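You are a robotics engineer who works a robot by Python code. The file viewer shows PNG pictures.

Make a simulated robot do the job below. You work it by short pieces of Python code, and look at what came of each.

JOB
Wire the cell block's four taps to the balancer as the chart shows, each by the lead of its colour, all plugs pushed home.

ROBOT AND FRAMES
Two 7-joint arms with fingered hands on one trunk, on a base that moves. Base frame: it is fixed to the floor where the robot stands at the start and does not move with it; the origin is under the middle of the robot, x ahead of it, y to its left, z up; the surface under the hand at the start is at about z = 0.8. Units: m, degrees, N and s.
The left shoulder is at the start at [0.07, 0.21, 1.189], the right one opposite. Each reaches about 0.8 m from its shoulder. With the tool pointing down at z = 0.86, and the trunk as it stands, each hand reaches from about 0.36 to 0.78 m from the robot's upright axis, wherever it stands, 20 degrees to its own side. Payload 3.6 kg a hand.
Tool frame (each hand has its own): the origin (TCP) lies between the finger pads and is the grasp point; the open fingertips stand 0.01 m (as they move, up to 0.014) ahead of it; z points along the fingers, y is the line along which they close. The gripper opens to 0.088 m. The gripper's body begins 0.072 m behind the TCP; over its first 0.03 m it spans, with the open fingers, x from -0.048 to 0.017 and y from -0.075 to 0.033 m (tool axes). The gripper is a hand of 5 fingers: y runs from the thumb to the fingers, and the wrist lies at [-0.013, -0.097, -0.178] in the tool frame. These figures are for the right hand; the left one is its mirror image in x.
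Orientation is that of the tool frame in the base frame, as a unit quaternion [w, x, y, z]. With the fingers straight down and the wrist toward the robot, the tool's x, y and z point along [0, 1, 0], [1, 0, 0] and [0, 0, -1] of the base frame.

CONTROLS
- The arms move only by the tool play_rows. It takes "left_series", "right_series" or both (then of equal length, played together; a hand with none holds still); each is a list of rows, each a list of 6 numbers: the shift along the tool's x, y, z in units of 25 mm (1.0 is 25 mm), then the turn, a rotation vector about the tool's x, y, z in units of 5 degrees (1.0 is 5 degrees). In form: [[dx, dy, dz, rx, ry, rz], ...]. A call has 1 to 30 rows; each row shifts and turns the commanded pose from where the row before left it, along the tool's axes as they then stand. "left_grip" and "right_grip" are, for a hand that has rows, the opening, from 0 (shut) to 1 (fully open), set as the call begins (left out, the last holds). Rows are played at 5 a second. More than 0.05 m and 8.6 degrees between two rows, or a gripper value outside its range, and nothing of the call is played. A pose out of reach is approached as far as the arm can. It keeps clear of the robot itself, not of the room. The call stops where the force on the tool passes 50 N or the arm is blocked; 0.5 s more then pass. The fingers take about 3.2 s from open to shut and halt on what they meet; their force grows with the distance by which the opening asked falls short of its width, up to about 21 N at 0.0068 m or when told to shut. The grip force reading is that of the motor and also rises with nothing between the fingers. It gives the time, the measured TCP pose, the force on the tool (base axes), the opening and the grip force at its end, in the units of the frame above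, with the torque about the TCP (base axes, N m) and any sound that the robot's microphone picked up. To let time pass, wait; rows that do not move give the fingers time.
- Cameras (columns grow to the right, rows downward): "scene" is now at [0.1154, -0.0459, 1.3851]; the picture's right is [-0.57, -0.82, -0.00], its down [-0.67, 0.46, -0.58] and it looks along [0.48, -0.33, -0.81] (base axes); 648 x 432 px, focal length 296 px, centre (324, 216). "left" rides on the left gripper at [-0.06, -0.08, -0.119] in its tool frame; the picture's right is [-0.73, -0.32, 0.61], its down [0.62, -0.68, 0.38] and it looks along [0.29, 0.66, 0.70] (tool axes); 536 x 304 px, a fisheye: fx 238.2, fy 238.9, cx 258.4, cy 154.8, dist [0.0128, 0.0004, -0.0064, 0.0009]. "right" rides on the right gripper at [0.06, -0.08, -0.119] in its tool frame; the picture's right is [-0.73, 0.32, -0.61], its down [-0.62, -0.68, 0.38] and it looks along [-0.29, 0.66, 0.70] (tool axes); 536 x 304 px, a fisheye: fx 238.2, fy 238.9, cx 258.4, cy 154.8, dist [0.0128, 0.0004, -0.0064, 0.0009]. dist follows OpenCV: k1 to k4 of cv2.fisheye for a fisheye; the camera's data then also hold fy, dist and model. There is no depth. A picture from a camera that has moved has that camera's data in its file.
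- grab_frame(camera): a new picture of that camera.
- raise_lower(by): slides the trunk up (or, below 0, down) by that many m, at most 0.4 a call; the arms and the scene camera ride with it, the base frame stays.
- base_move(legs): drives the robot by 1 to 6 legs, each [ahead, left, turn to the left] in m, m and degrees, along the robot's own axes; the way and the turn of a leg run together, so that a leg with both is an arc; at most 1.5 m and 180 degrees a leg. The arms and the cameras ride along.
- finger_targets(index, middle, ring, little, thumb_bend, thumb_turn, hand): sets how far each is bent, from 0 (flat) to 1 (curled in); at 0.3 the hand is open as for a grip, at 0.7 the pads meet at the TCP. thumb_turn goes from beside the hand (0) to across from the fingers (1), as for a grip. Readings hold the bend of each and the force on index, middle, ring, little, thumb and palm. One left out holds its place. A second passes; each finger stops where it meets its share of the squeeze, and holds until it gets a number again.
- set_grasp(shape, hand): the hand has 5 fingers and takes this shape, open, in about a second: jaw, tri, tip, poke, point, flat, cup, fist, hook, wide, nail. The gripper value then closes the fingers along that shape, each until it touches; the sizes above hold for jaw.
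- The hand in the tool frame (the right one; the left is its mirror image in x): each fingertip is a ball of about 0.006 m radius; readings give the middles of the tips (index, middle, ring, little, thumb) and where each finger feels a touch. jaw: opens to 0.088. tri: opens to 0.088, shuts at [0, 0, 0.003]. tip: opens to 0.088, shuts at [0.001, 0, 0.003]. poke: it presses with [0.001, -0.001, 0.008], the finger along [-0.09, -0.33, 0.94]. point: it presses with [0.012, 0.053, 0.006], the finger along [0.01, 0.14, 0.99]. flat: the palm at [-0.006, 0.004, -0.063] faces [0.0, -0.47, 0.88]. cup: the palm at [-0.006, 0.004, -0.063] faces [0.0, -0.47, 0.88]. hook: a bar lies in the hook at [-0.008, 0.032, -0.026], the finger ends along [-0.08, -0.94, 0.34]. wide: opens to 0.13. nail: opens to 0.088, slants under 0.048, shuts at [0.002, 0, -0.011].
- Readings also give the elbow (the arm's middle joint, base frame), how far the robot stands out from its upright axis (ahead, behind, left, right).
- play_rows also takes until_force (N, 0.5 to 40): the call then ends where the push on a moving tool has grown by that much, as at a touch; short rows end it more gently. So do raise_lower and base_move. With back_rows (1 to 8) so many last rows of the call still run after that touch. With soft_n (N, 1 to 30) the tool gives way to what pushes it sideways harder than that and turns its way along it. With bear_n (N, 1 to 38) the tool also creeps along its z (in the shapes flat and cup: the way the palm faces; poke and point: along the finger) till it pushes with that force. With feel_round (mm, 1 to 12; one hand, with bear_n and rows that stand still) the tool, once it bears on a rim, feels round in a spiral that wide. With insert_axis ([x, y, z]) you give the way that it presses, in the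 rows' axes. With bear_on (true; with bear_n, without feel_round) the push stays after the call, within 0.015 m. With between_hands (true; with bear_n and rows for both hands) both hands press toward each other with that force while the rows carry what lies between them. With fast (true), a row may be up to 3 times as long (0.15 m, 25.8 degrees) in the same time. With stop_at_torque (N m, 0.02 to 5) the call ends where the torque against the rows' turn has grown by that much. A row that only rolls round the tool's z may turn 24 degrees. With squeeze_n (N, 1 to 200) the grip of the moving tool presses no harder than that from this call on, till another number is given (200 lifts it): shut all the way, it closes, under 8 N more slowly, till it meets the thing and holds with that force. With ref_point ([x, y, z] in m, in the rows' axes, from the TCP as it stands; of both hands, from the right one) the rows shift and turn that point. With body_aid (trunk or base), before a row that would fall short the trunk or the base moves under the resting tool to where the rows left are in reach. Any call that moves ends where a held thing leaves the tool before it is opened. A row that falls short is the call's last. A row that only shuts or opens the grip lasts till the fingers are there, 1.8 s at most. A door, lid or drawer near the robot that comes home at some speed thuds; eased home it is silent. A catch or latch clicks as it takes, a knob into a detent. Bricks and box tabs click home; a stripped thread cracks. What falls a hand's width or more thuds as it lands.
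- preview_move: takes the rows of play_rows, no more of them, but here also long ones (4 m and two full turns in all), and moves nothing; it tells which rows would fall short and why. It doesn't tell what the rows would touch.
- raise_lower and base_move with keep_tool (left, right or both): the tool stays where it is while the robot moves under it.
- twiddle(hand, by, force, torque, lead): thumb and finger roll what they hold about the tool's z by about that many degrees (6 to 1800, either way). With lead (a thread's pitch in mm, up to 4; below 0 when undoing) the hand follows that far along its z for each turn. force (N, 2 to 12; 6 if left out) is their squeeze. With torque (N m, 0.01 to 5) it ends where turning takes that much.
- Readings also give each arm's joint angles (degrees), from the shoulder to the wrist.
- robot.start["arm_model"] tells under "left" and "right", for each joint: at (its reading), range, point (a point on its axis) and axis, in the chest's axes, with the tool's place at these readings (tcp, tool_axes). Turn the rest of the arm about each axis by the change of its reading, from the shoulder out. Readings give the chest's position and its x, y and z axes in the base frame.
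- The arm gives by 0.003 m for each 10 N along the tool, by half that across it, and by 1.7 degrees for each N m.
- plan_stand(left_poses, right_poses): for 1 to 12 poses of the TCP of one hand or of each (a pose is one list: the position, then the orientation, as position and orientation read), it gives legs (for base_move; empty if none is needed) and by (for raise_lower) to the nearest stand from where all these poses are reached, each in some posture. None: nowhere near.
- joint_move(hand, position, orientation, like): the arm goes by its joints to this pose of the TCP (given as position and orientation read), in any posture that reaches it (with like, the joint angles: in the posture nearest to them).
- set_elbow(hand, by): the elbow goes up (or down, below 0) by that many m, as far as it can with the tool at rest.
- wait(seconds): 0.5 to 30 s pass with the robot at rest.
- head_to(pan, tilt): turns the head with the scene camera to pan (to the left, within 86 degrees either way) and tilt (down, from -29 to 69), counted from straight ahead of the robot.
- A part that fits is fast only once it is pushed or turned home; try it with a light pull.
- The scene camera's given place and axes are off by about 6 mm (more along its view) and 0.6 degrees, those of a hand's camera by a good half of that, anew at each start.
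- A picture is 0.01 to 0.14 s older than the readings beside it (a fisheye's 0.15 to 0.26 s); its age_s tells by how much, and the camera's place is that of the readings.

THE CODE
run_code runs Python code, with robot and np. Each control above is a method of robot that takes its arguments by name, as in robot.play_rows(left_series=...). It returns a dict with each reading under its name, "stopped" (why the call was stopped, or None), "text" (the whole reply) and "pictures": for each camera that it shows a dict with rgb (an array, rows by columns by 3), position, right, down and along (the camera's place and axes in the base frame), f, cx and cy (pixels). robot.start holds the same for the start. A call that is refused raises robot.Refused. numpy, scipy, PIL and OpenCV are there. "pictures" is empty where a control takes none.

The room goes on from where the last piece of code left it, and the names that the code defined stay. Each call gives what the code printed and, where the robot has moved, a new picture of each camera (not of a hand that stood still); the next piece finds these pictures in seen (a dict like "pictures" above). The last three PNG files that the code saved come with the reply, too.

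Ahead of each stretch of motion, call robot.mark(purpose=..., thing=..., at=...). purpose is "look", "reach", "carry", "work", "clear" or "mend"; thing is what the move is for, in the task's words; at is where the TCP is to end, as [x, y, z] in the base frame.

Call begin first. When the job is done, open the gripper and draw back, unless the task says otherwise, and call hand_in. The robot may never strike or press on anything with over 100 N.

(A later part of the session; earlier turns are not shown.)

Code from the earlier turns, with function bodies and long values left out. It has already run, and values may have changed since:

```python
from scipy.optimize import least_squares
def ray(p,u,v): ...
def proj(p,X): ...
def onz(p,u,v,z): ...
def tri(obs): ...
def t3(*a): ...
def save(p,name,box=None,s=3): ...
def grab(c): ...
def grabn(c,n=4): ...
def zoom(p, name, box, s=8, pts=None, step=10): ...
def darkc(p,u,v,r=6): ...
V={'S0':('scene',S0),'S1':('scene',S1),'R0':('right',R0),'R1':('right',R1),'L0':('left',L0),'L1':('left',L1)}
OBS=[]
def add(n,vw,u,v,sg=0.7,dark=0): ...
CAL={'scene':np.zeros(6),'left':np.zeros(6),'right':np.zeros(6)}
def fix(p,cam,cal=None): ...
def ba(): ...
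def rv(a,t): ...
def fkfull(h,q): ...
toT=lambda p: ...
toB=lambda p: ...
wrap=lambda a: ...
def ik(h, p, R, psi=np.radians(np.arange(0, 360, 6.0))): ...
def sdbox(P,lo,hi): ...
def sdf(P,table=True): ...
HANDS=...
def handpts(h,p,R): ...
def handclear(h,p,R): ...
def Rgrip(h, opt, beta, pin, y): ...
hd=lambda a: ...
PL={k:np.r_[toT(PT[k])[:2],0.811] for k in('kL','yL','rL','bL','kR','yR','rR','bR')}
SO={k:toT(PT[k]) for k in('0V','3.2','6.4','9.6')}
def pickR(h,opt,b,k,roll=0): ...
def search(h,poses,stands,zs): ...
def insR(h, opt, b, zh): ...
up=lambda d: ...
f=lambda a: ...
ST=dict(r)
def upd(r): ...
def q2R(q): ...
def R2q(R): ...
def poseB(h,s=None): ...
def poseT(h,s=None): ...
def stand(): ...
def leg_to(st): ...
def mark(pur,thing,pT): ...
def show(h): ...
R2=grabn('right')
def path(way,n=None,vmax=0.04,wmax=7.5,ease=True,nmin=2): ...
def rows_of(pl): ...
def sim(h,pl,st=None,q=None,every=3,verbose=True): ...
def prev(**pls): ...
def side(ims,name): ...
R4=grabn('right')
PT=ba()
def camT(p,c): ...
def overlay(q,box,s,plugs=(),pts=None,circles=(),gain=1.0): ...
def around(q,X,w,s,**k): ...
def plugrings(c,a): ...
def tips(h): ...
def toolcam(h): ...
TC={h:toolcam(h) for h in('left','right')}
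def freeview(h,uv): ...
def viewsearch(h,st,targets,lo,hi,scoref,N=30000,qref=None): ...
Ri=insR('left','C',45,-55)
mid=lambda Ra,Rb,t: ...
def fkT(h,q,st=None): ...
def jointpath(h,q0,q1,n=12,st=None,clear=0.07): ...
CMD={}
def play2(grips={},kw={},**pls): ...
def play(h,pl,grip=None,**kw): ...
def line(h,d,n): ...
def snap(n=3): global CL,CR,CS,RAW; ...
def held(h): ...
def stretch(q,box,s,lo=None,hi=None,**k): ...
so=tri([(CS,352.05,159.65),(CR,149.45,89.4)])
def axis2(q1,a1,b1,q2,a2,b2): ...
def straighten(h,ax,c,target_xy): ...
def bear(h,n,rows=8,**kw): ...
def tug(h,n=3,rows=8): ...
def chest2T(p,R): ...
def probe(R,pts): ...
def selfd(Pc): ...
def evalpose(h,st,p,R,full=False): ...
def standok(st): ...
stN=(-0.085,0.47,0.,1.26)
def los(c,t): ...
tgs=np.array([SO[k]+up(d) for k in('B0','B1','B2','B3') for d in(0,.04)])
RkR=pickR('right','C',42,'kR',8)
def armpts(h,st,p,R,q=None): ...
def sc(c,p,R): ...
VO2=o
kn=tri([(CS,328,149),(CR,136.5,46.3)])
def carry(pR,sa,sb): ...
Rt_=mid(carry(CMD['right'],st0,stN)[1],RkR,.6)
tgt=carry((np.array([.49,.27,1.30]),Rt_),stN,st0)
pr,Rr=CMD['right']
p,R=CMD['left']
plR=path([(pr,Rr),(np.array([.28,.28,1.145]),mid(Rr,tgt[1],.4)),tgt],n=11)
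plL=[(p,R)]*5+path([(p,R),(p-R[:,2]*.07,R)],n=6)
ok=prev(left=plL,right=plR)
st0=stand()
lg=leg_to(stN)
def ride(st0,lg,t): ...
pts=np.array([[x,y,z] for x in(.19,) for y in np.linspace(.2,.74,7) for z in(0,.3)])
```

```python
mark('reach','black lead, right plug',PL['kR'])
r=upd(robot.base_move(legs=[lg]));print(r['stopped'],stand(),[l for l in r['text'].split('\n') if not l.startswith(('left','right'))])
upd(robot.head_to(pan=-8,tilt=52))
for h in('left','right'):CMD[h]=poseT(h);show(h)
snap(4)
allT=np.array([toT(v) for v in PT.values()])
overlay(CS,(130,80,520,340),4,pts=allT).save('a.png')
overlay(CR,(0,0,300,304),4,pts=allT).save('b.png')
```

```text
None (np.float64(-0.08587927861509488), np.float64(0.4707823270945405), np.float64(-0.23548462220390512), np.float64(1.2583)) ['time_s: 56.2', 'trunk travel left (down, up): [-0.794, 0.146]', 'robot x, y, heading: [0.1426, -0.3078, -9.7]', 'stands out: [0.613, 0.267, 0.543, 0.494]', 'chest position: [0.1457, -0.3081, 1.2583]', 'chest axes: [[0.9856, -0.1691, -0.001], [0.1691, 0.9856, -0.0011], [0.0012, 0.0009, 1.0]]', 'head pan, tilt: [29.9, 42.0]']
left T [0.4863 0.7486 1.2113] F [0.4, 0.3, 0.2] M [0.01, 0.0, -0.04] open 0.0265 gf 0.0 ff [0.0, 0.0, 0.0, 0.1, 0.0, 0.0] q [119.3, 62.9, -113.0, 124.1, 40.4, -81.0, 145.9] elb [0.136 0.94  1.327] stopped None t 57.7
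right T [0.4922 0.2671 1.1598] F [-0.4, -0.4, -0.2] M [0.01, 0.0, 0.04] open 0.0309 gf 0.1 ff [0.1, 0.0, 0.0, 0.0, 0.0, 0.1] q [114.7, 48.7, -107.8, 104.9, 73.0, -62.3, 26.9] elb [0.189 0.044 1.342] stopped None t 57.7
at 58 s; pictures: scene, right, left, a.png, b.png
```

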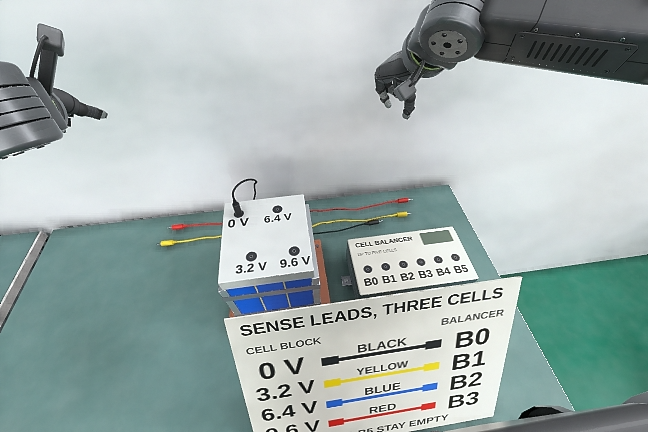

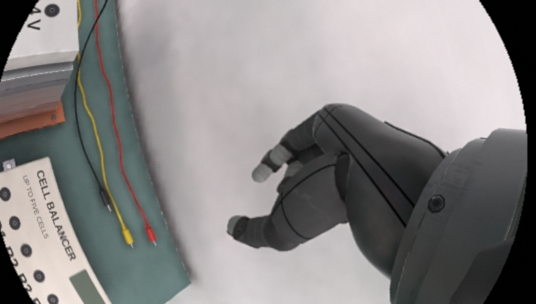

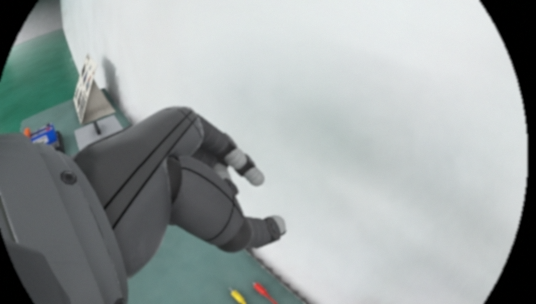

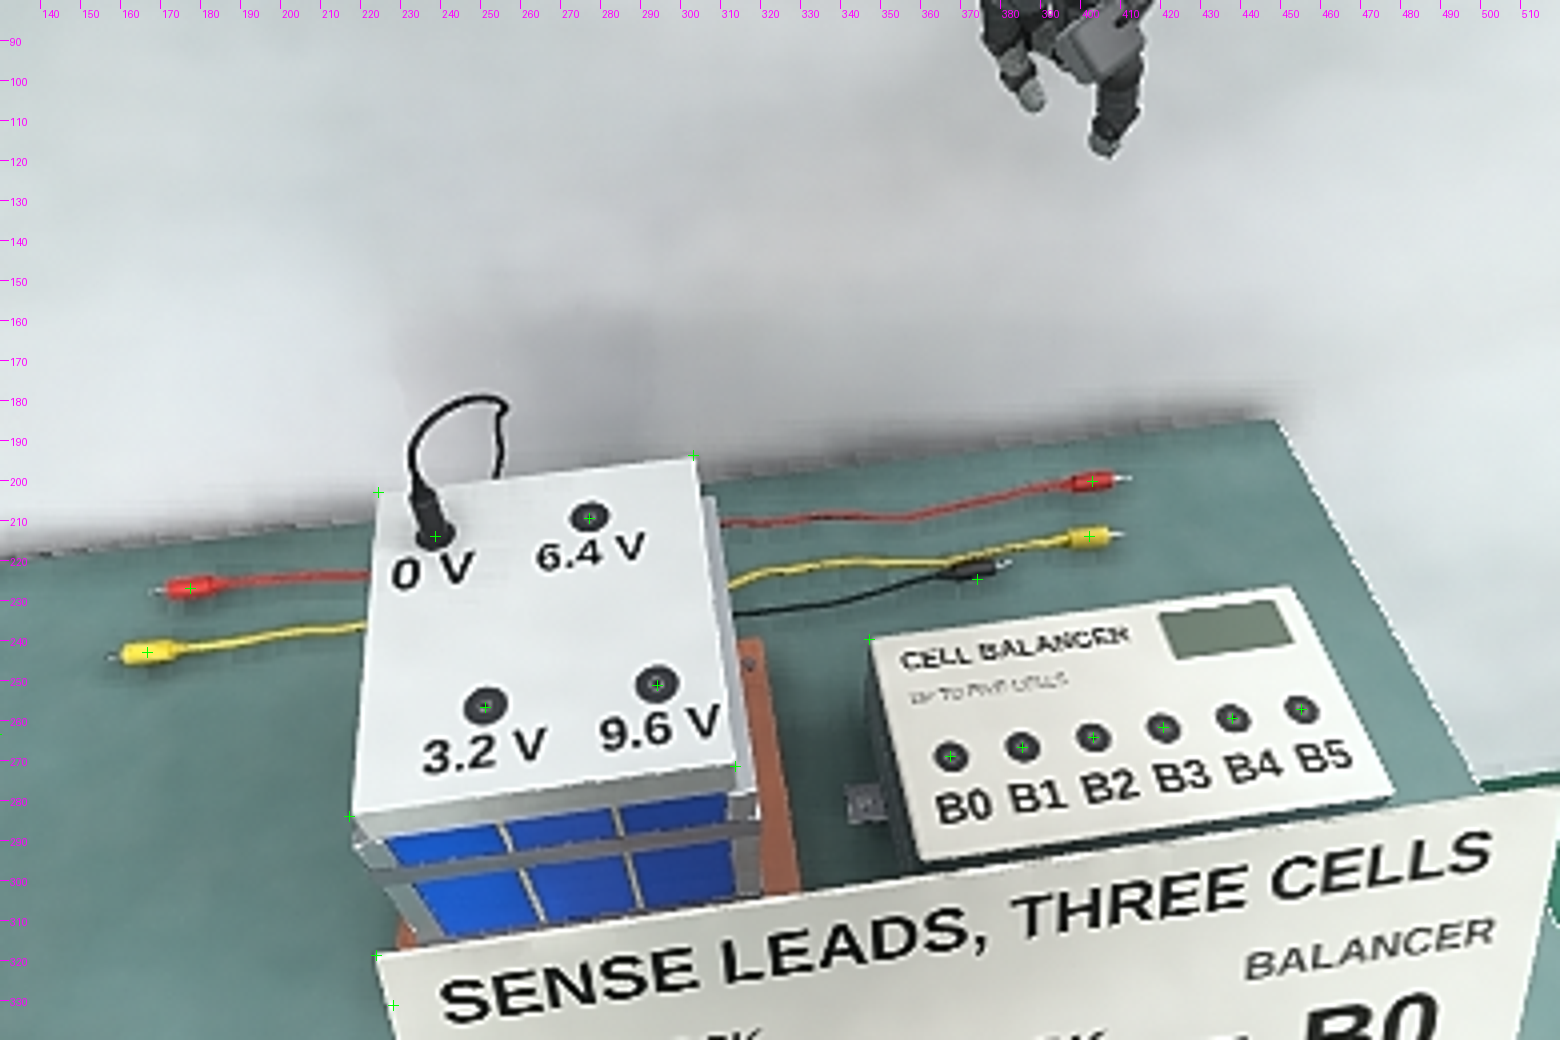

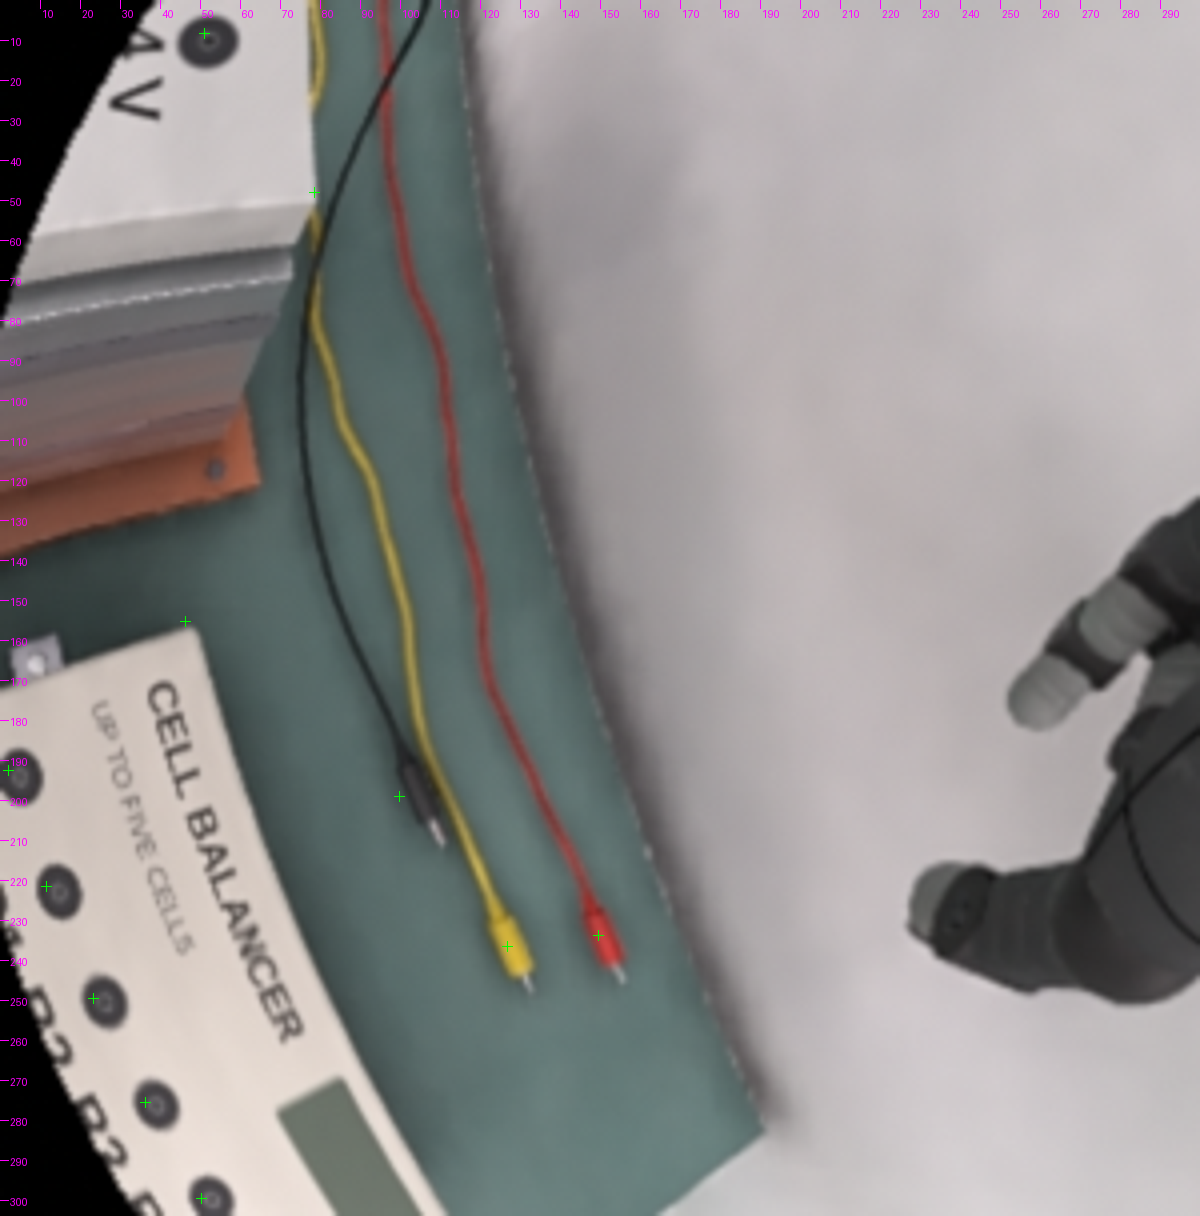

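```python
V.update(S8=('scene',RAW['scene']),R8=('right',RAW['right']))
for n in('6.4','3.2','9.6'): add(n,'S8',*proj(CS,toT(PT[n])),dark=7)
for i in range(6): add(f'B{i}','S8',*proj(CS,toT(PT[f'B{i}'])),dark=6)
for n,(u,v) in {'6.4':(208,40),'B0':(19,777),'B1':(58,892),'B2':(105,1002),'B3':(156,1105),'yR':(511,947),'rR':(603,939),'cbBR':(316,201),'baBL':(197,625)}.items(): add(n,'R8',u/4,v/4,.35)
for n,(u,v) in dict(yL=(147,653),rL=(190,587),yR=(1091,538),rR=(1093,481),baBL=(873,638)).items(): add(n,'S8',130+u/4,80+v/4,.35)
TIPOBS=[('left',np.array([-0.0003,0.0236,0.0028]),(253.3,173.3)),('left',np.array([0.0002,0.019,0.0031]),(255.6,178.4)),('right',np.array(ST['right_fingertips'][0]),(259.6,174.4))]
VOFF={}
def ba():
    names=sorted({o[0] for o in OBS if sum(q[0]==o[0] for q in OBS)>1});vs=sorted({o[1] for o in OBS})
    X0=[PT[n] if n in PT else tri([(V[o[1]][1],o[2],o[3]) for o in OBS if o[0]==n])[0] for n in names]
    cams=['scene','left','right'];nv=len(vs)
    G={vw:(np.array([names.index(o[0]) for o in OBS if o[1]==vw and o[0] in names]),np.array([o[2:] for o in OBS if o[1]==vw and o[0] in names])) for vw in vs}
    def f(x):
        cal={c:x[6*i:6*i+6] for i,c in enumerate(cams)};vo=x[18:18+6*nv].reshape(-1,6);X=x[18+6*nv:].reshape(-1,3);r=[]
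        for i,vw in enumerate(vs):
            c,p=V[vw];q=fix(p,c,{c:cal[c]+vo[i]});ii,d=G[vw]
            r.append(((np.atleast_2d(proj(q,X[ii]))-d[:,:2])/d[:,2:]).ravel())
        for h,t,uv in TIPOBS: r.append((proj(fix(TC[h],h,cal),t)-uv)/0.9)
        pr=[cal['scene']/[.004,.004,.007,.007,.007,.007],cal['left']/[.002,.002,.003,.005,.005,.005],cal['right']/[.002,.002,.003,.005,.005,.005],(vo/[.001,.001,.001,.002,.002,.002]).ravel()]
        return np.concatenate(r+pr)
    s=least_squares(f,np.r_[np.zeros(18+6*nv),np.ravel(X0)],loss='soft_l1',x_scale=0.01)
    for i,c in enumerate(cams): CAL[c]=s.x[6*i:6*i+6]
    print('rms',np.sqrt(np.mean(s.fun**2)),CAL)
    return dict(zip(names,s.x[18+6*nv:].reshape(-1,3)))
PT=ba()
for k,v in PT.items(): print(k,toT(v),end=' | ')
for k in SO: SO[k]=toT(PT[k])
CS,CL,CR=[camT(RAW[c],c) for c in('scene','left','right')]
side([stretch(CR,(85,170,130,225),16),stretch(CS,(350,205,395,240),20)],'a.png')
```

```text
rms 0.5061406294461513 {'scene': array([-0.0013, -0.002 ,  0.0016,  0.0003, -0.0066,  0.0055]), 'left': array([ 0.0007,  0.0009, -0.0002,  0.0018,  0.0004,  0.0006]), 'right': array([ 0.0004,  0.0005,  0.0005, -0.0029,  0.0023, -0.0088])}
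0V [0.4264 0.575  1.0048] | 3.2 [0.326  0.55   1.0053] | 6.4 [0.4263 0.4999 1.005 ] | 9.6 [0.3261 0.4747 1.0052] | B0 [0.3369 0.3242 0.8753] | B1 [0.3369 0.2841 0.8754] | B2 [0.3371 0.244  0.8752] | B3 [0.3368 0.2042 0.8759] | B4 [0.3367 0.1641 0.876 ] | B5 [0.3368 0.1237 0.8755] | bL [0.0258 0.7091 0.8079] | bR [0.0237 0.0777 0.8101] | baBL [0.4209 0.353  0.873 ] | cbBL [0.4585 0.6041 1.0054] | cbBR [0.4588 0.4445 1.005 ] | cbFL [0.2821 0.6047 1.0062] | cbFR [0.2811 0.4454 1.0056] | chBL [0.0479 0.5725 0.8066] | chBR [0.0459 0.1549 0.81  ] | chTL [0.1999 0.5733 1.0645] | chTR [0.1998 0.1486 1.0631] | chbkL [0.2396 0.5725 0.8023] | kL [0.4753 0.8935 0.8049] | kR [0.5    0.2587 0.8047] | plFL [0.2697 0.6363 0.8112] | rL [0.5722 0.7902 0.8063] | rR [0.5694 0.1569 0.8103] | tBL [0.6221 1.1327 0.7972] | tFR [-0.0002 -0.0019  0.8003] | yL [0.5227 0.8103 0.8058] | yR [0.521  0.1748 0.8093] |
at 58 s; pictures: a.png
```

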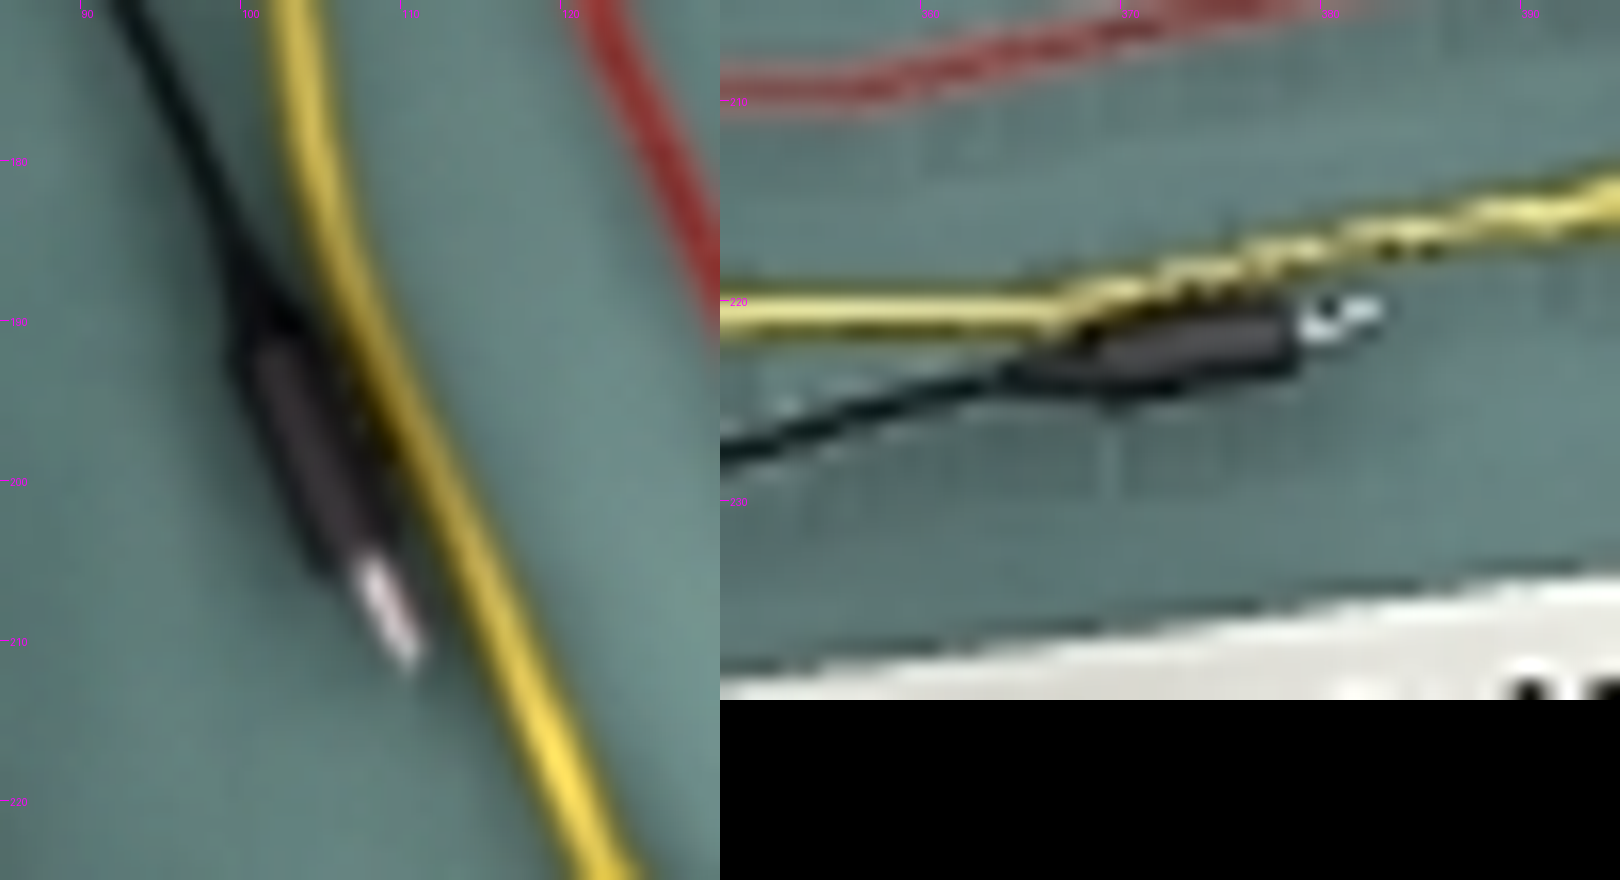

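```python
print('plug',onz(CR,104.7,197.6,.8063),onz(CS,373.1,222.3,.8063),'tip',onz(CR,110.8,211.8,.8063),onz(CS,383,220.4,.8063),'tail',onz(CR,99.8,185.2,.8063))
for uv in[(103.2,171),(104.2,180),(106.9,190),(109.6,196),(111.6,200),(116.1,210)]:print(onz(CR,*uv,.802))
for uv in[(355,220.5),(366,220.3),(373,218.6),(380,217.3)]:print('s',onz(CS,*uv,.802))
print('yR',onz(CR,511/4,947/4,.8063),'rR',onz(CR,603/4,939/4,.8063))
# block's right side extent
print(onz(CS,130+714/4,80+496/4,.98),onz(CR,293/4,245/4,.98),tri([(CS,130+714/4,80+496/4),(CR,293/4,245/4)]))
for b in(38,40,42,45):
    print(b,[(ro,np.round(sdf(handpts('right',np.array([.507,.264,.809]),pickR('right','C',b,'kR',ro))[0])[:4]-HANDS[:4,3],3).tolist()) for ro in(0,5,10)])
```

```text
plug [0.5081 0.2605 0.8063] [0.5074 0.2615 0.8063] tip [0.5097 0.2319 0.8063] [0.5096 0.233  0.8063] tail [0.5069 0.2847 0.8063]
[0.5236 0.307  0.802 ]
[0.52   0.2906 0.802 ]
[0.5188 0.2715 0.802 ]
[0.52   0.2593 0.802 ]
[0.5211 0.2509 0.802 ]
[0.5226 0.2301 0.802 ]
s [0.524  0.3082 0.802 ]
s [0.5201 0.2779 0.802 ]
s [0.5229 0.2573 0.802 ]
s [0.5244 0.2369 0.802 ]
yR [0.5227 0.1743 0.8063] rR [0.5714 0.1551 0.8063]
[0.4522 0.4371 0.98  ] [0.458  0.4433 0.98  ] (array([0.4549, 0.4394, 0.9812]), [0.0037, 0.0037])
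38 [(0, [0.035, 0.013, 0.014, 0.012]), (5, [0.035, 0.022, 0.023, 0.012]), (10, [0.035, 0.032, 0.032, 0.015])]
40 [(0, [0.03, 0.011, 0.013, 0.014]), (5, [0.03, 0.02, 0.022, 0.014]), (10, [0.03, 0.029, 0.03, 0.016])]
42 [(0, [0.025, 0.008, 0.012, 0.016]), (5, [0.025, 0.017, 0.02, 0.016]), (10, [0.025, 0.027, 0.029, 0.017])]
45 [(0, [0.017, 0.004, 0.01, 0.018]), (5, [0.017, 0.013, 0.019, 0.019]), (10, [0.017, 0.023, 0.027, 0.019])]
at 58 s; pictures: none, as the robot has not moved
```

```python
def pickR2(h,b,pinh,roll=0):
    y=hd(pinh+(90 if h=='right' else -90))*np.cos(np.radians(roll))+up(-np.sin(np.radians(roll)))
    return Rgrip(h,'C',b,hd(pinh),y)
RkR=pickR2('right',43,-86.5,3);pk=np.array([.505,.265,.809])
for z in(1.0,.95,.9,.86,.81):
    Q,E,cl,sc_,jm,s=evalpose('right',stand(),np.r_[pk[:2],z],RkR,True)
    ii=np.argsort(Q[:,2]);print(z,[(int(Q[i,2]),int(Q[i,5]),float(E[i,2].round(2)),float(cl[i].round(3))) for i in ii[:16:2]])
plR=path([CMD['right'],(np.r_[pk[:2],.93],RkR)],n=12);sim('right',plR)
_,_,pvL,RvL=VO2[7][:4]
plL=path([CMD['left'],(np.array([.38,.56,1.18]),mid(CMD['left'][1],RvL,.65)),(pvL,RvL)]);print(len(plL));sim('left',plL);prev(left=plL)
print(proj(TC['left'],(tgs-pvL)@RvL))
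```

```text
1.0 [(-146, -65, 1.37, 0.158), (-136, -73, 1.34, 0.156), (-125, -80, 1.3, 0.154)]
0.95 [(-142, -68, 1.32, 0.117), (-132, -75, 1.29, 0.116), (-8, -78, 0.98, -0.055), (0, -72, 0.99, -0.054)]
0.9 [(-143, -67, 1.28, 0.081), (-133, -73, 1.25, 0.082), (-122, -78, 1.22, 0.082), (-22, -79, 0.98, -0.046), (-13, -74, 0.97, -0.053), (-4, -68, 0.98, -0.058), (4, -62, 0.99, -0.05)]
0.86 [(-144, -65, 1.24, 0.059), (-133, -70, 1.22, 0.062), (-122, -75, 1.19, 0.065), (-110, -79, 1.16, 0.053), (-38, -79, 0.99, -0.05), (-27, -76, 0.98, -0.043), (-18, -71, 0.97, -0.048), (-8, -66, 0.97, -0.055)]
0.81 [(-145, -62, 1.2, 0.05), (-134, -66, 1.18, 0.054), (-122, -70, 1.16, 0.052), (-111, -73, 1.13, 0.024), (-98, -75, 1.1, -0.007), (-86, -76, 1.08, -0.04), (-73, -77, 1.05, -0.059), (-61, -76, 1.03, -0.064)]
0 [0.492 0.267 1.16 ] [ 115.   49. -108.  104.   73.  -62.   26.] elb [0.18 0.03 1.35] arm 0.214 self 0.135 hand 0.094 jm 19 dq 1
3 [0.494 0.267 1.122] [ 108.   47. -107.  106.   63.  -66.   34.] elb [0.19 0.04 1.33] arm 0.202 self 0.133 hand 0.092 jm 15 dq 5
6 [0.499 0.266 1.045] [  96.   40. -107.  103.   46.  -75.   46.] elb [0.23 0.06 1.28] arm 0.159 self 0.126 hand 0.090 jm 6 dq 5
9 [0.503 0.265 0.968] [  90.   30. -115.   94.   39.  -80.   58.] elb [0.26 0.11 1.25] arm 0.128 self 0.112 hand 0.043 jm 1 dq 7
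12 [0.505 0.265 0.93 ] [  88.   23. -122.   86.   39.  -80.   64.] elb [0.28 0.15 1.24] arm 0.101 self 0.102 hand 0.028 jm 1 dq 1
21
0 [0.486 0.749 1.211] [ 122.   61. -117.  123.   41.  -80.  148.] elb [0.12 0.95 1.34] arm 0.275 self 0.155 hand 0.147 jm 1 dq 4
3 [0.47  0.726 1.211] [ 124.   63. -119.  129.   36.  -76.  142.] elb [0.11 0.96 1.34] arm 0.263 self 0.158 hand 0.160 jm 5 dq 3
6 [0.439 0.678 1.206] [ 126.   66. -122.  137.   28.  -66.  129.] elb [0.1  0.97 1.33] arm 0.246 self 0.162 hand 0.181 jm 7 dq 4
9 [0.411 0.626 1.196] [ 124.   66. -122.  141.   23.  -56.  114.] elb [0.1  0.97 1.33] arm 0.234 self 0.162 hand 0.197 jm 3 dq 5
12 [0.385 0.57  1.183] [ 119.   63. -117.  142.   25.  -45.   96.] elb [0.12 0.96 1.33] arm 0.222 self 0.158 hand 0.167 jm 2 dq 7
15 [0.361 0.511 1.15 ] [ 110.   55. -111.  139.   30.  -38.   75.] elb [0.17 0.93 1.32] arm 0.194 self 0.148 hand 0.131 jm 5 dq 7
18 [0.341 0.452 1.092] [ 100.   42. -108.  132.   35.  -35.   54.] elb [0.22 0.89 1.3 ] arm 0.147 self 0.132 hand 0.079 jm 12 dq 6
20 [0.336 0.435 1.075] [  98.   38. -108.  130.   37.  -34.   47.] elb [0.24 0.87 1.29] arm 0.135 self 0.126 hand 0.065 jm 14 dq 2
every row is in reach
[[386.264  176.5926]
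 [370.9745 164.7293]
 [380.1689 154.557 ]
 [365.1002 141.9321]
 [374.1705 135.7183]
 [359.4667 122.8949]
 [368.5664 119.1169]
 [354.2645 106.3725]]
at 58 s; pictures: scene
```

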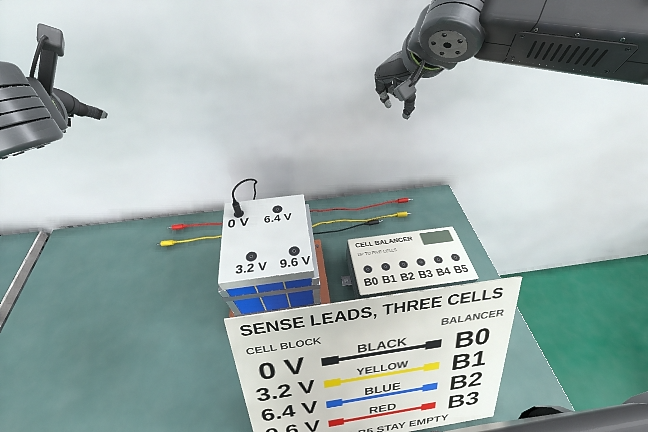

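```python
pk=np.array([.503,.265,.809])
plR=path([CMD['right'],(np.array([.503,.258,.93]),mid(CMD['right'][1],RkR,.85)),(np.r_[pk[:2],.855],RkR)],n=14)
print(min(handclear('right',*x) for x in plR))
if prev(right=plR):
    mark('reach','black lead, right plug',pk)
    play('right',plR,grip=0.225)
    snap(4);print(ST['right_fingertips'])
    kw=dict(plugs=[(np.array([.508,.261,.8063]),hd(-86.5))],pts=tips('right')[[0,4]])
    side([around(CR,np.array([.508,.261,.8063]),50,8,gain=1.3,**kw),around(CS,np.array([.45,.33,.9]),80,5)],'a.png')
```

```text
0.02458997178020956
every row is in reach
right T [0.5035 0.2651 0.8577] F [-0.4, 0.1, 0.6] M [0.0, 0.02, 0.01] open 0.0184 gf 0.0 ff [0.0, 0.0, 0.0, 0.1, 0.1, 0.1] q [78.9, 18.3, -123.8, 76.4, 34.2, -75.5, 68.2] elb [0.27  0.188 1.186] stopped None t 61.0
[[0.0001, 0.0162, 0.003], [-0.007, -0.0029, -0.0397], [-0.0214, -0.0059, -0.0464], [-0.0299, -0.0067, -0.0524], [0.0005, -0.0162, 0.0032]]
at 61 s; pictures: scene, right, a.png
```

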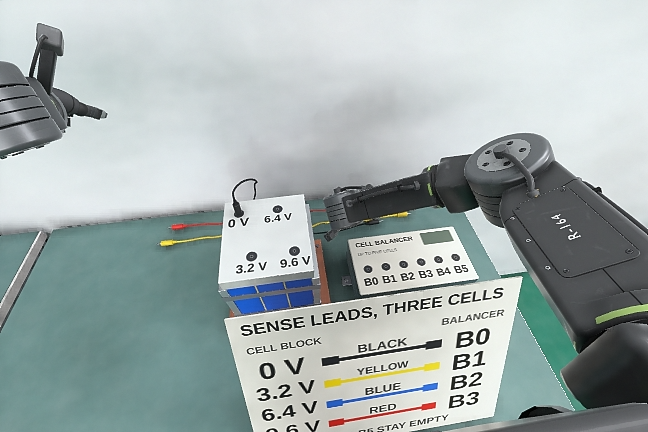

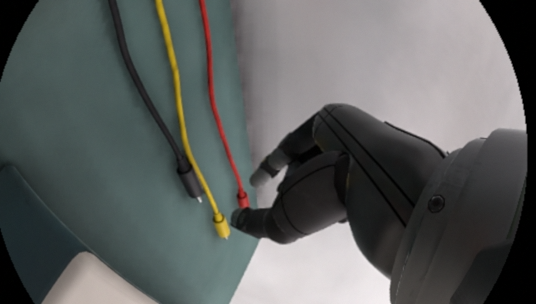

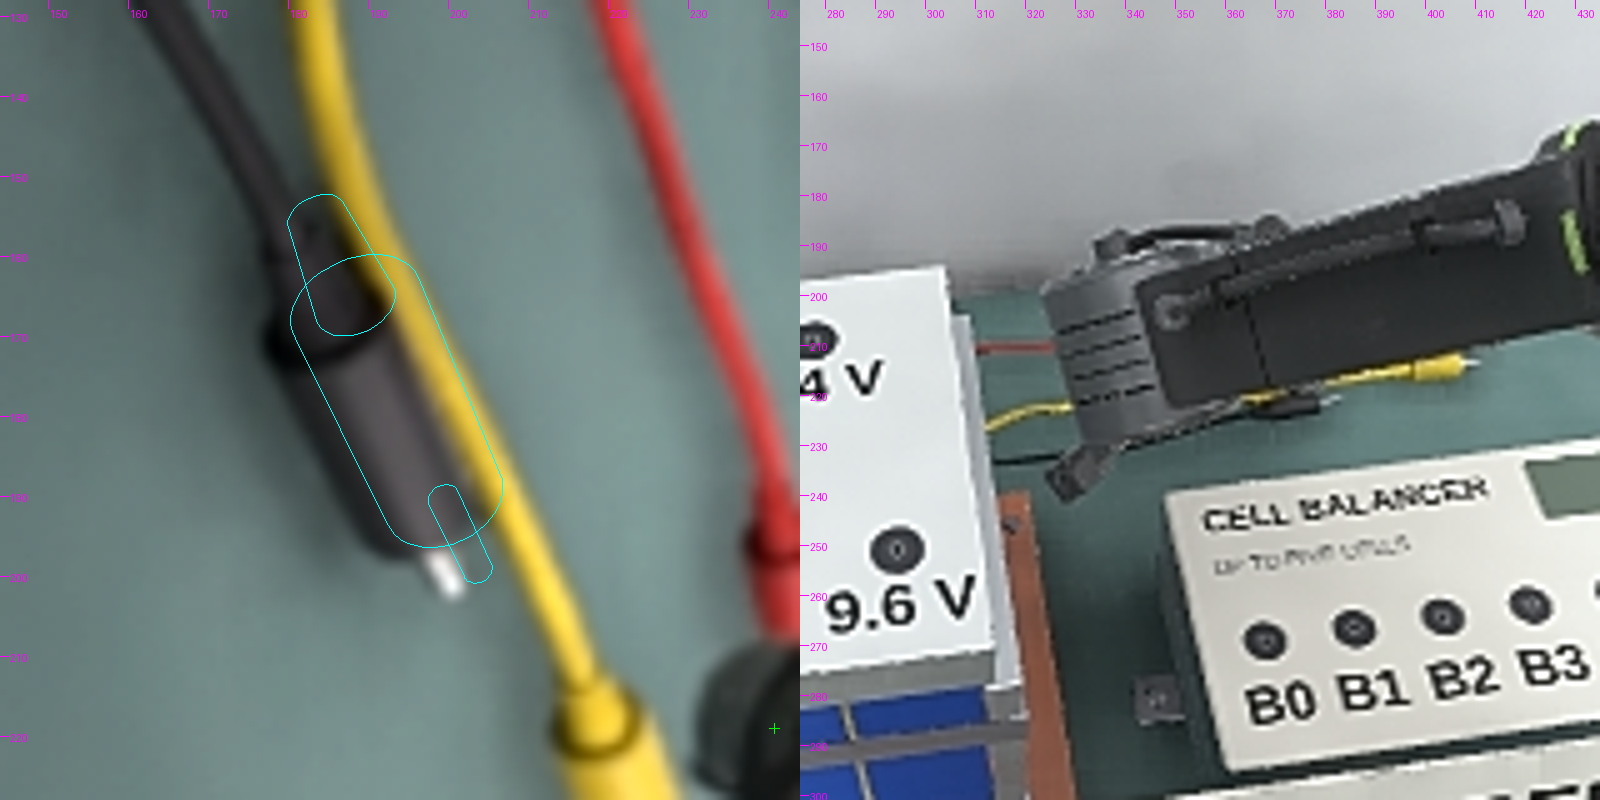

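```python
c=onz(CR,190.3,180.3,.8063);print(c,onz(CR,200.7,202.3,.8063),onz(CR,196,172,.802),onz(CR,201,182.5,.802),onz(CR,220.5,226,.8063))
C1=CR
play('right',path([CMD['right'],(np.array([.5005,.2645,.818]),RkR)],n=4))
snap(4)
kw=dict(plugs=[(c,hd(-86.5))],pts=tips('right')[[0,4]])
side([around(CR,c,40,10,gain=1.5,**kw),around(CS,np.array([.45,.33,.9]),80,5)],'a.png');print(tips('right')[[0,4]])
```

```text
[0.5039 0.2634 0.8063] [0.5052 0.2357 0.8063] [0.5162 0.2591 0.802 ] [0.5174 0.2457 0.802 ] [0.5171 0.1824 0.8063]
right T [0.5023 0.2639 0.8178] F [0.4, 0.1, -0.5] M [-0.01, 0.01, -0.03] open 0.0184 gf 0.1 ff [0.1, 0.0, 0.0, 0.1, 0.0, 0.0] q [74.1, 15.4, -125.5, 69.3, 32.6, -71.7, 70.1] elb [0.266 0.198 1.157] stopped None t 62.2
[[0.5185 0.2629 0.8147]
 [0.4861 0.2611 0.816 ]]
at 62 s; pictures: scene, right, a.png
```

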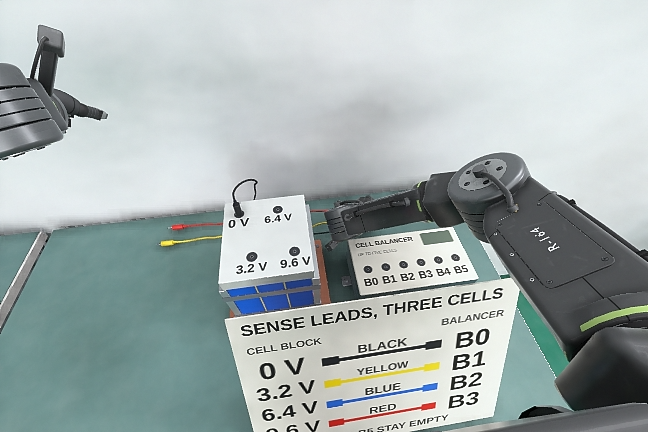

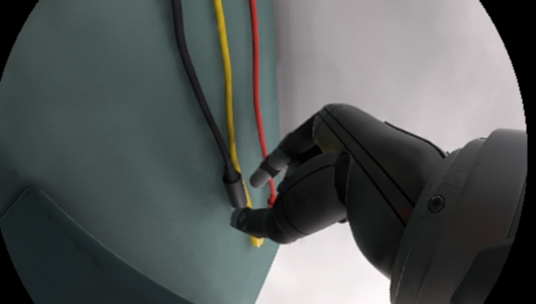

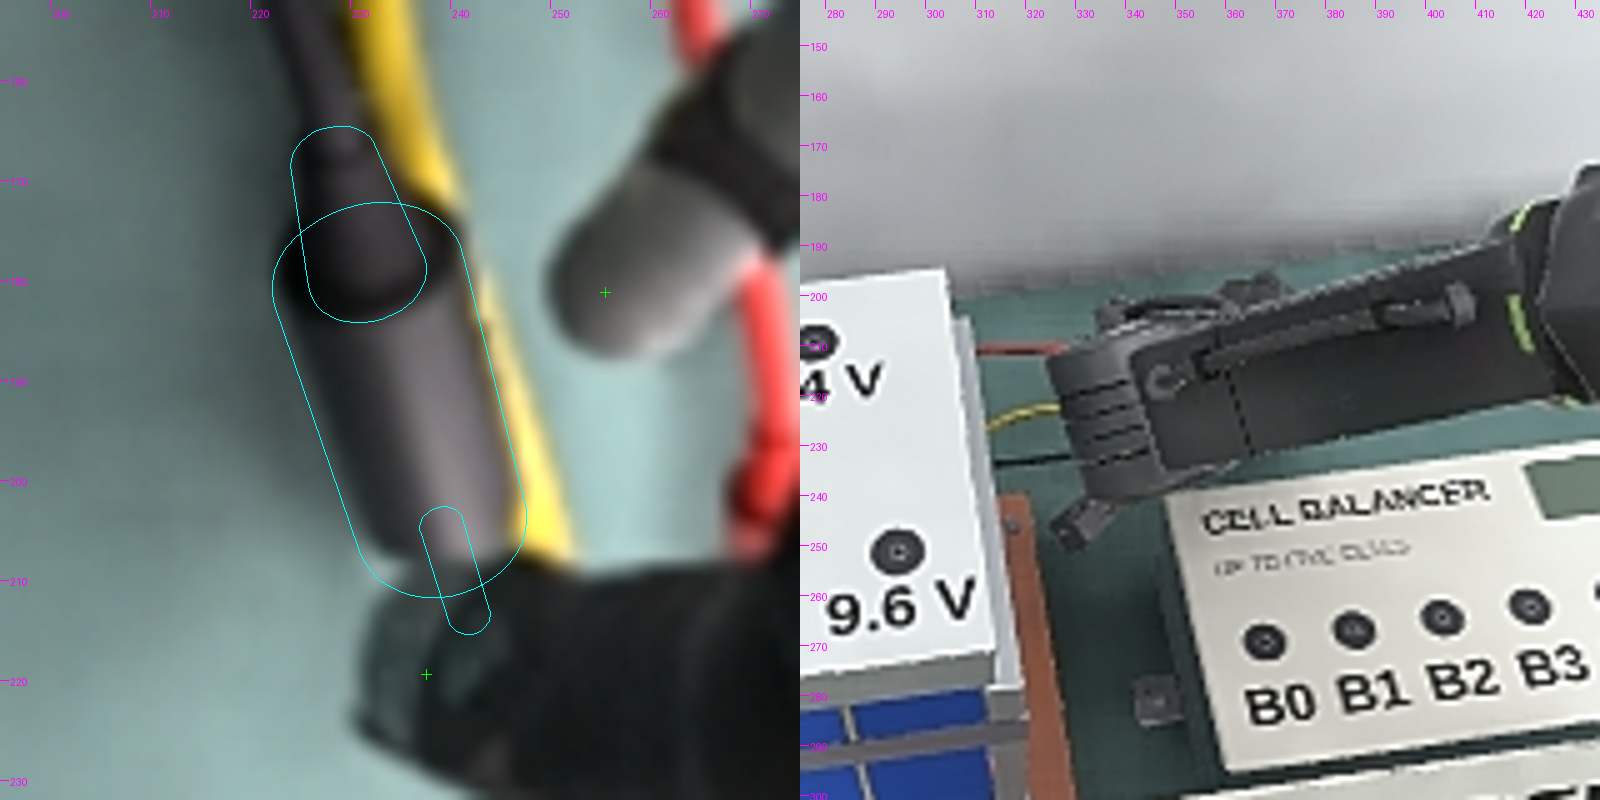

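```python
p,R=CMD['right']
pl=[(p+np.array(d),R) for d in[(0,0,0),(-.0012,.001,-.003),(-.003,.002,-.0052),(-.0055,.002,-.0065),(-.0078,.002,-.008),(-.0088,.002,-.0095),(-.009,.002,-.011),(-.009,.002,-.0125)]]
play('right',pl,until_force=2.5)
snap(4)
kw=dict(pts=tips('right')[[0,4]])
side([around(CR,c,40,10,gain=1.5,**kw),around(CS,np.array([.45,.33,.9]),80,5)],'a.png');print(tips('right')[[0,4]],ST.get('right_touch'))
```

```text
right T [0.4929 0.2657 0.8092] F [0.1, 0.5, 0.1] M [-0.01, 0.03, -0.03] open 0.0184 gf 0.0 ff [0.5, 0.0, 0.0, 0.0, 0.0, 0.0] q [72.8, 15.4, -125.5, 69.9, 31.4, -72.6, 71.4] elb [0.262 0.201 1.155] stopped stopped in row 7 (right hand): the force on the tool changed by as much as was asked; the commanded pose now lies on the row's line, as far along as the tool got t 64.3
["stopped in row 7 (right hand): the force on the tool changed by as much as was asked; the commanded pose now lies on the row's line, as far along as the tool got"]
[[0.5091 0.2647 0.8061]
 [0.4767 0.2629 0.8073]] [[0.0021, 0.0171, 0.0083], None, None, None, None]
at 64 s; pictures: scene, right, a.png
```

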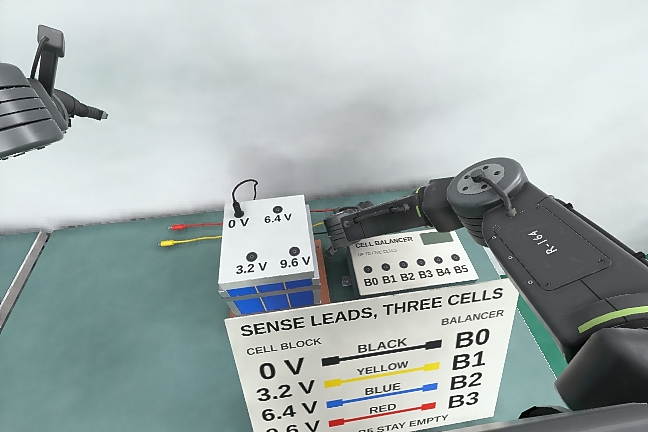

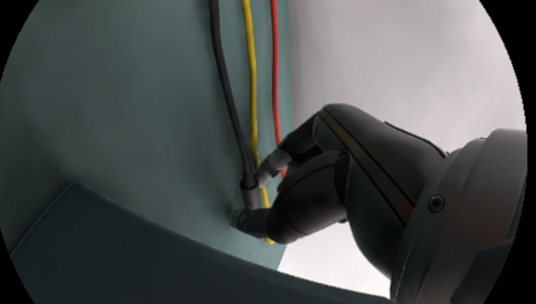

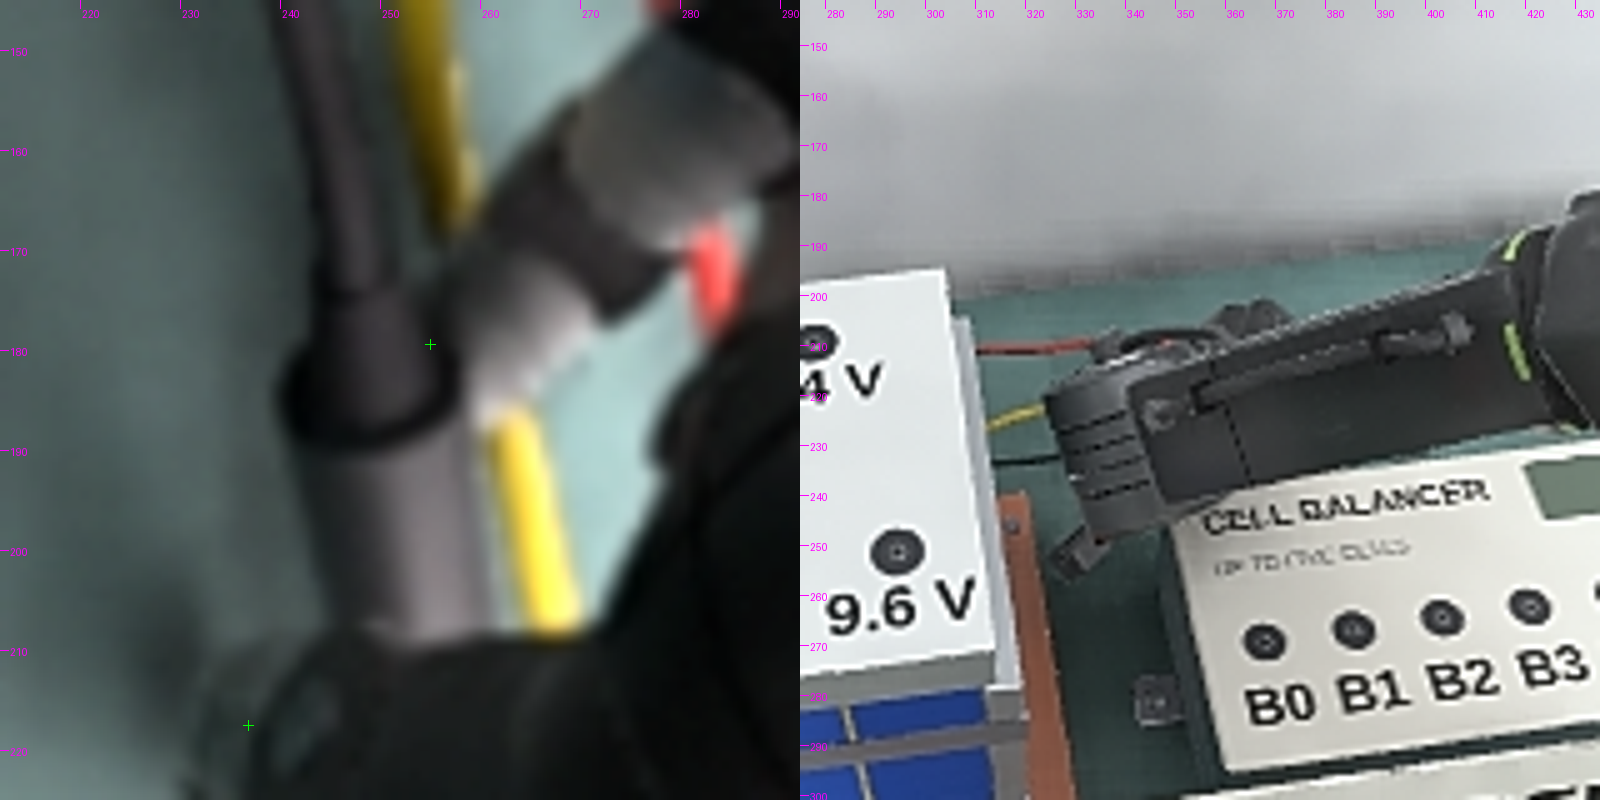

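```python
pl=line('right',up(.0003),1);pl+=[pl[-1]]*3
play('right',pl,grip=0.0)
snap(4)
print(ST['right_fingertips'],tips('right')[[0,4]],ST.get('right_touch'))
side([around(CR,c,40,10,gain=1.8)],'a.png')
# plan carry
Rins=insR('right','C',43,130);p,R=CMD['right']
OFF=np.array([0,0,.0032])
hov=lambda k,R,d:SO[k]+up(d)-R@OFF
wR=[(p,R),(p+[.004,-.012,.05],R),(np.array([.475,.23,.96]),mid(R,Rins,.35)),(np.array([.40,.27,.98]),mid(R,Rins,.8)),(hov('B0',Rins,.045),Rins)]
plR=path(wR);print(len(plR));sim('right',plR,every=2);prev(right=plR)
```

```text
right T [0.4928 0.2657 0.8094] F [0.4, -1.0, 0.7] M [0.01, 0.01, -0.02] open 0.0091 gf 20.6 ff [18.3, 0.0, 0.1, 0.1, 18.6, 0.0] q [72.8, 15.4, -125.5, 69.9, 31.4, -72.6, 71.4] elb [0.262 0.201 1.155] stopped None t 66.0
[[0.0007, 0.0109, 0.0024], [-0.0075, -0.0021, -0.0485], [-0.0206, -0.0059, -0.0536], [-0.0299, -0.0061, -0.0584], [-0.0003, -0.0075, 0.0025]] [[0.5036 0.2652 0.8066]
 [0.4854 0.2633 0.8082]] [[0.0012, 0.0085, 0.0028], None, None, None, [0.0006, -0.0041, 0.0018]]
17
0 [0.493 0.266 0.81 ] [  72.   16. -124.   69.   30.  -72.   70.] elb [0.27 0.18 1.16] arm 0.051 self 0.086 hand 0.001 jm 9 dq 2
2 [0.496 0.258 0.843] [  76.   19. -123.   76.   32.  -75.   69.] elb [0.27 0.16 1.18] arm 0.068 self 0.094 hand 0.011 jm 6 dq 4
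4 [0.494 0.243 0.901] [  87.   31. -122.   90.   39.  -68.   64.] elb [0.26 0.11 1.24] arm 0.105 self 0.113 hand 0.064 jm 13 dq 8
6 [0.481 0.231 0.95 ] [  97.   43. -123.   98.   54.  -53.   54.] elb [0.22 0.05 1.28] arm 0.133 self 0.130 hand 0.099 jm 24 dq 8
8 [0.464 0.233 0.967] [ 102.   50. -126.   98.   74.  -40.   36.] elb [0.19 0.03 1.3 ] arm 0.144 self 0.139 hand 0.111 jm 21 dq 11
10 [0.437 0.247 0.976] [  97.   57. -118.   98.   98.  -37.   13.] elb [0.16 0.   1.28] arm 0.136 self 0.148 hand 0.112 jm 29 dq 12
12 [0.403 0.268 0.98 ] [  94.   60. -117.   98.  125.  -36.  -10.] elb [ 0.15 -0.01  1.27] arm 0.121 self 0.152 hand 0.099 jm 30 dq 13
14 [0.36  0.302 0.948] [  81.   61. -112.   97.  145.  -35.  -30.] elb [ 0.14 -0.01  1.23] arm 0.076 self 0.151 hand 0.060 jm 19 dq 9
16 [0.338 0.322 0.922] [  72.   59. -108.   95.  153.  -36.  -40.] elb [ 0.14 -0.    1.2 ] arm 0.051 self 0.149 hand 0.030 jm 11 dq 3
every row is in reach
at 66 s; pictures: scene, right, a.png
```

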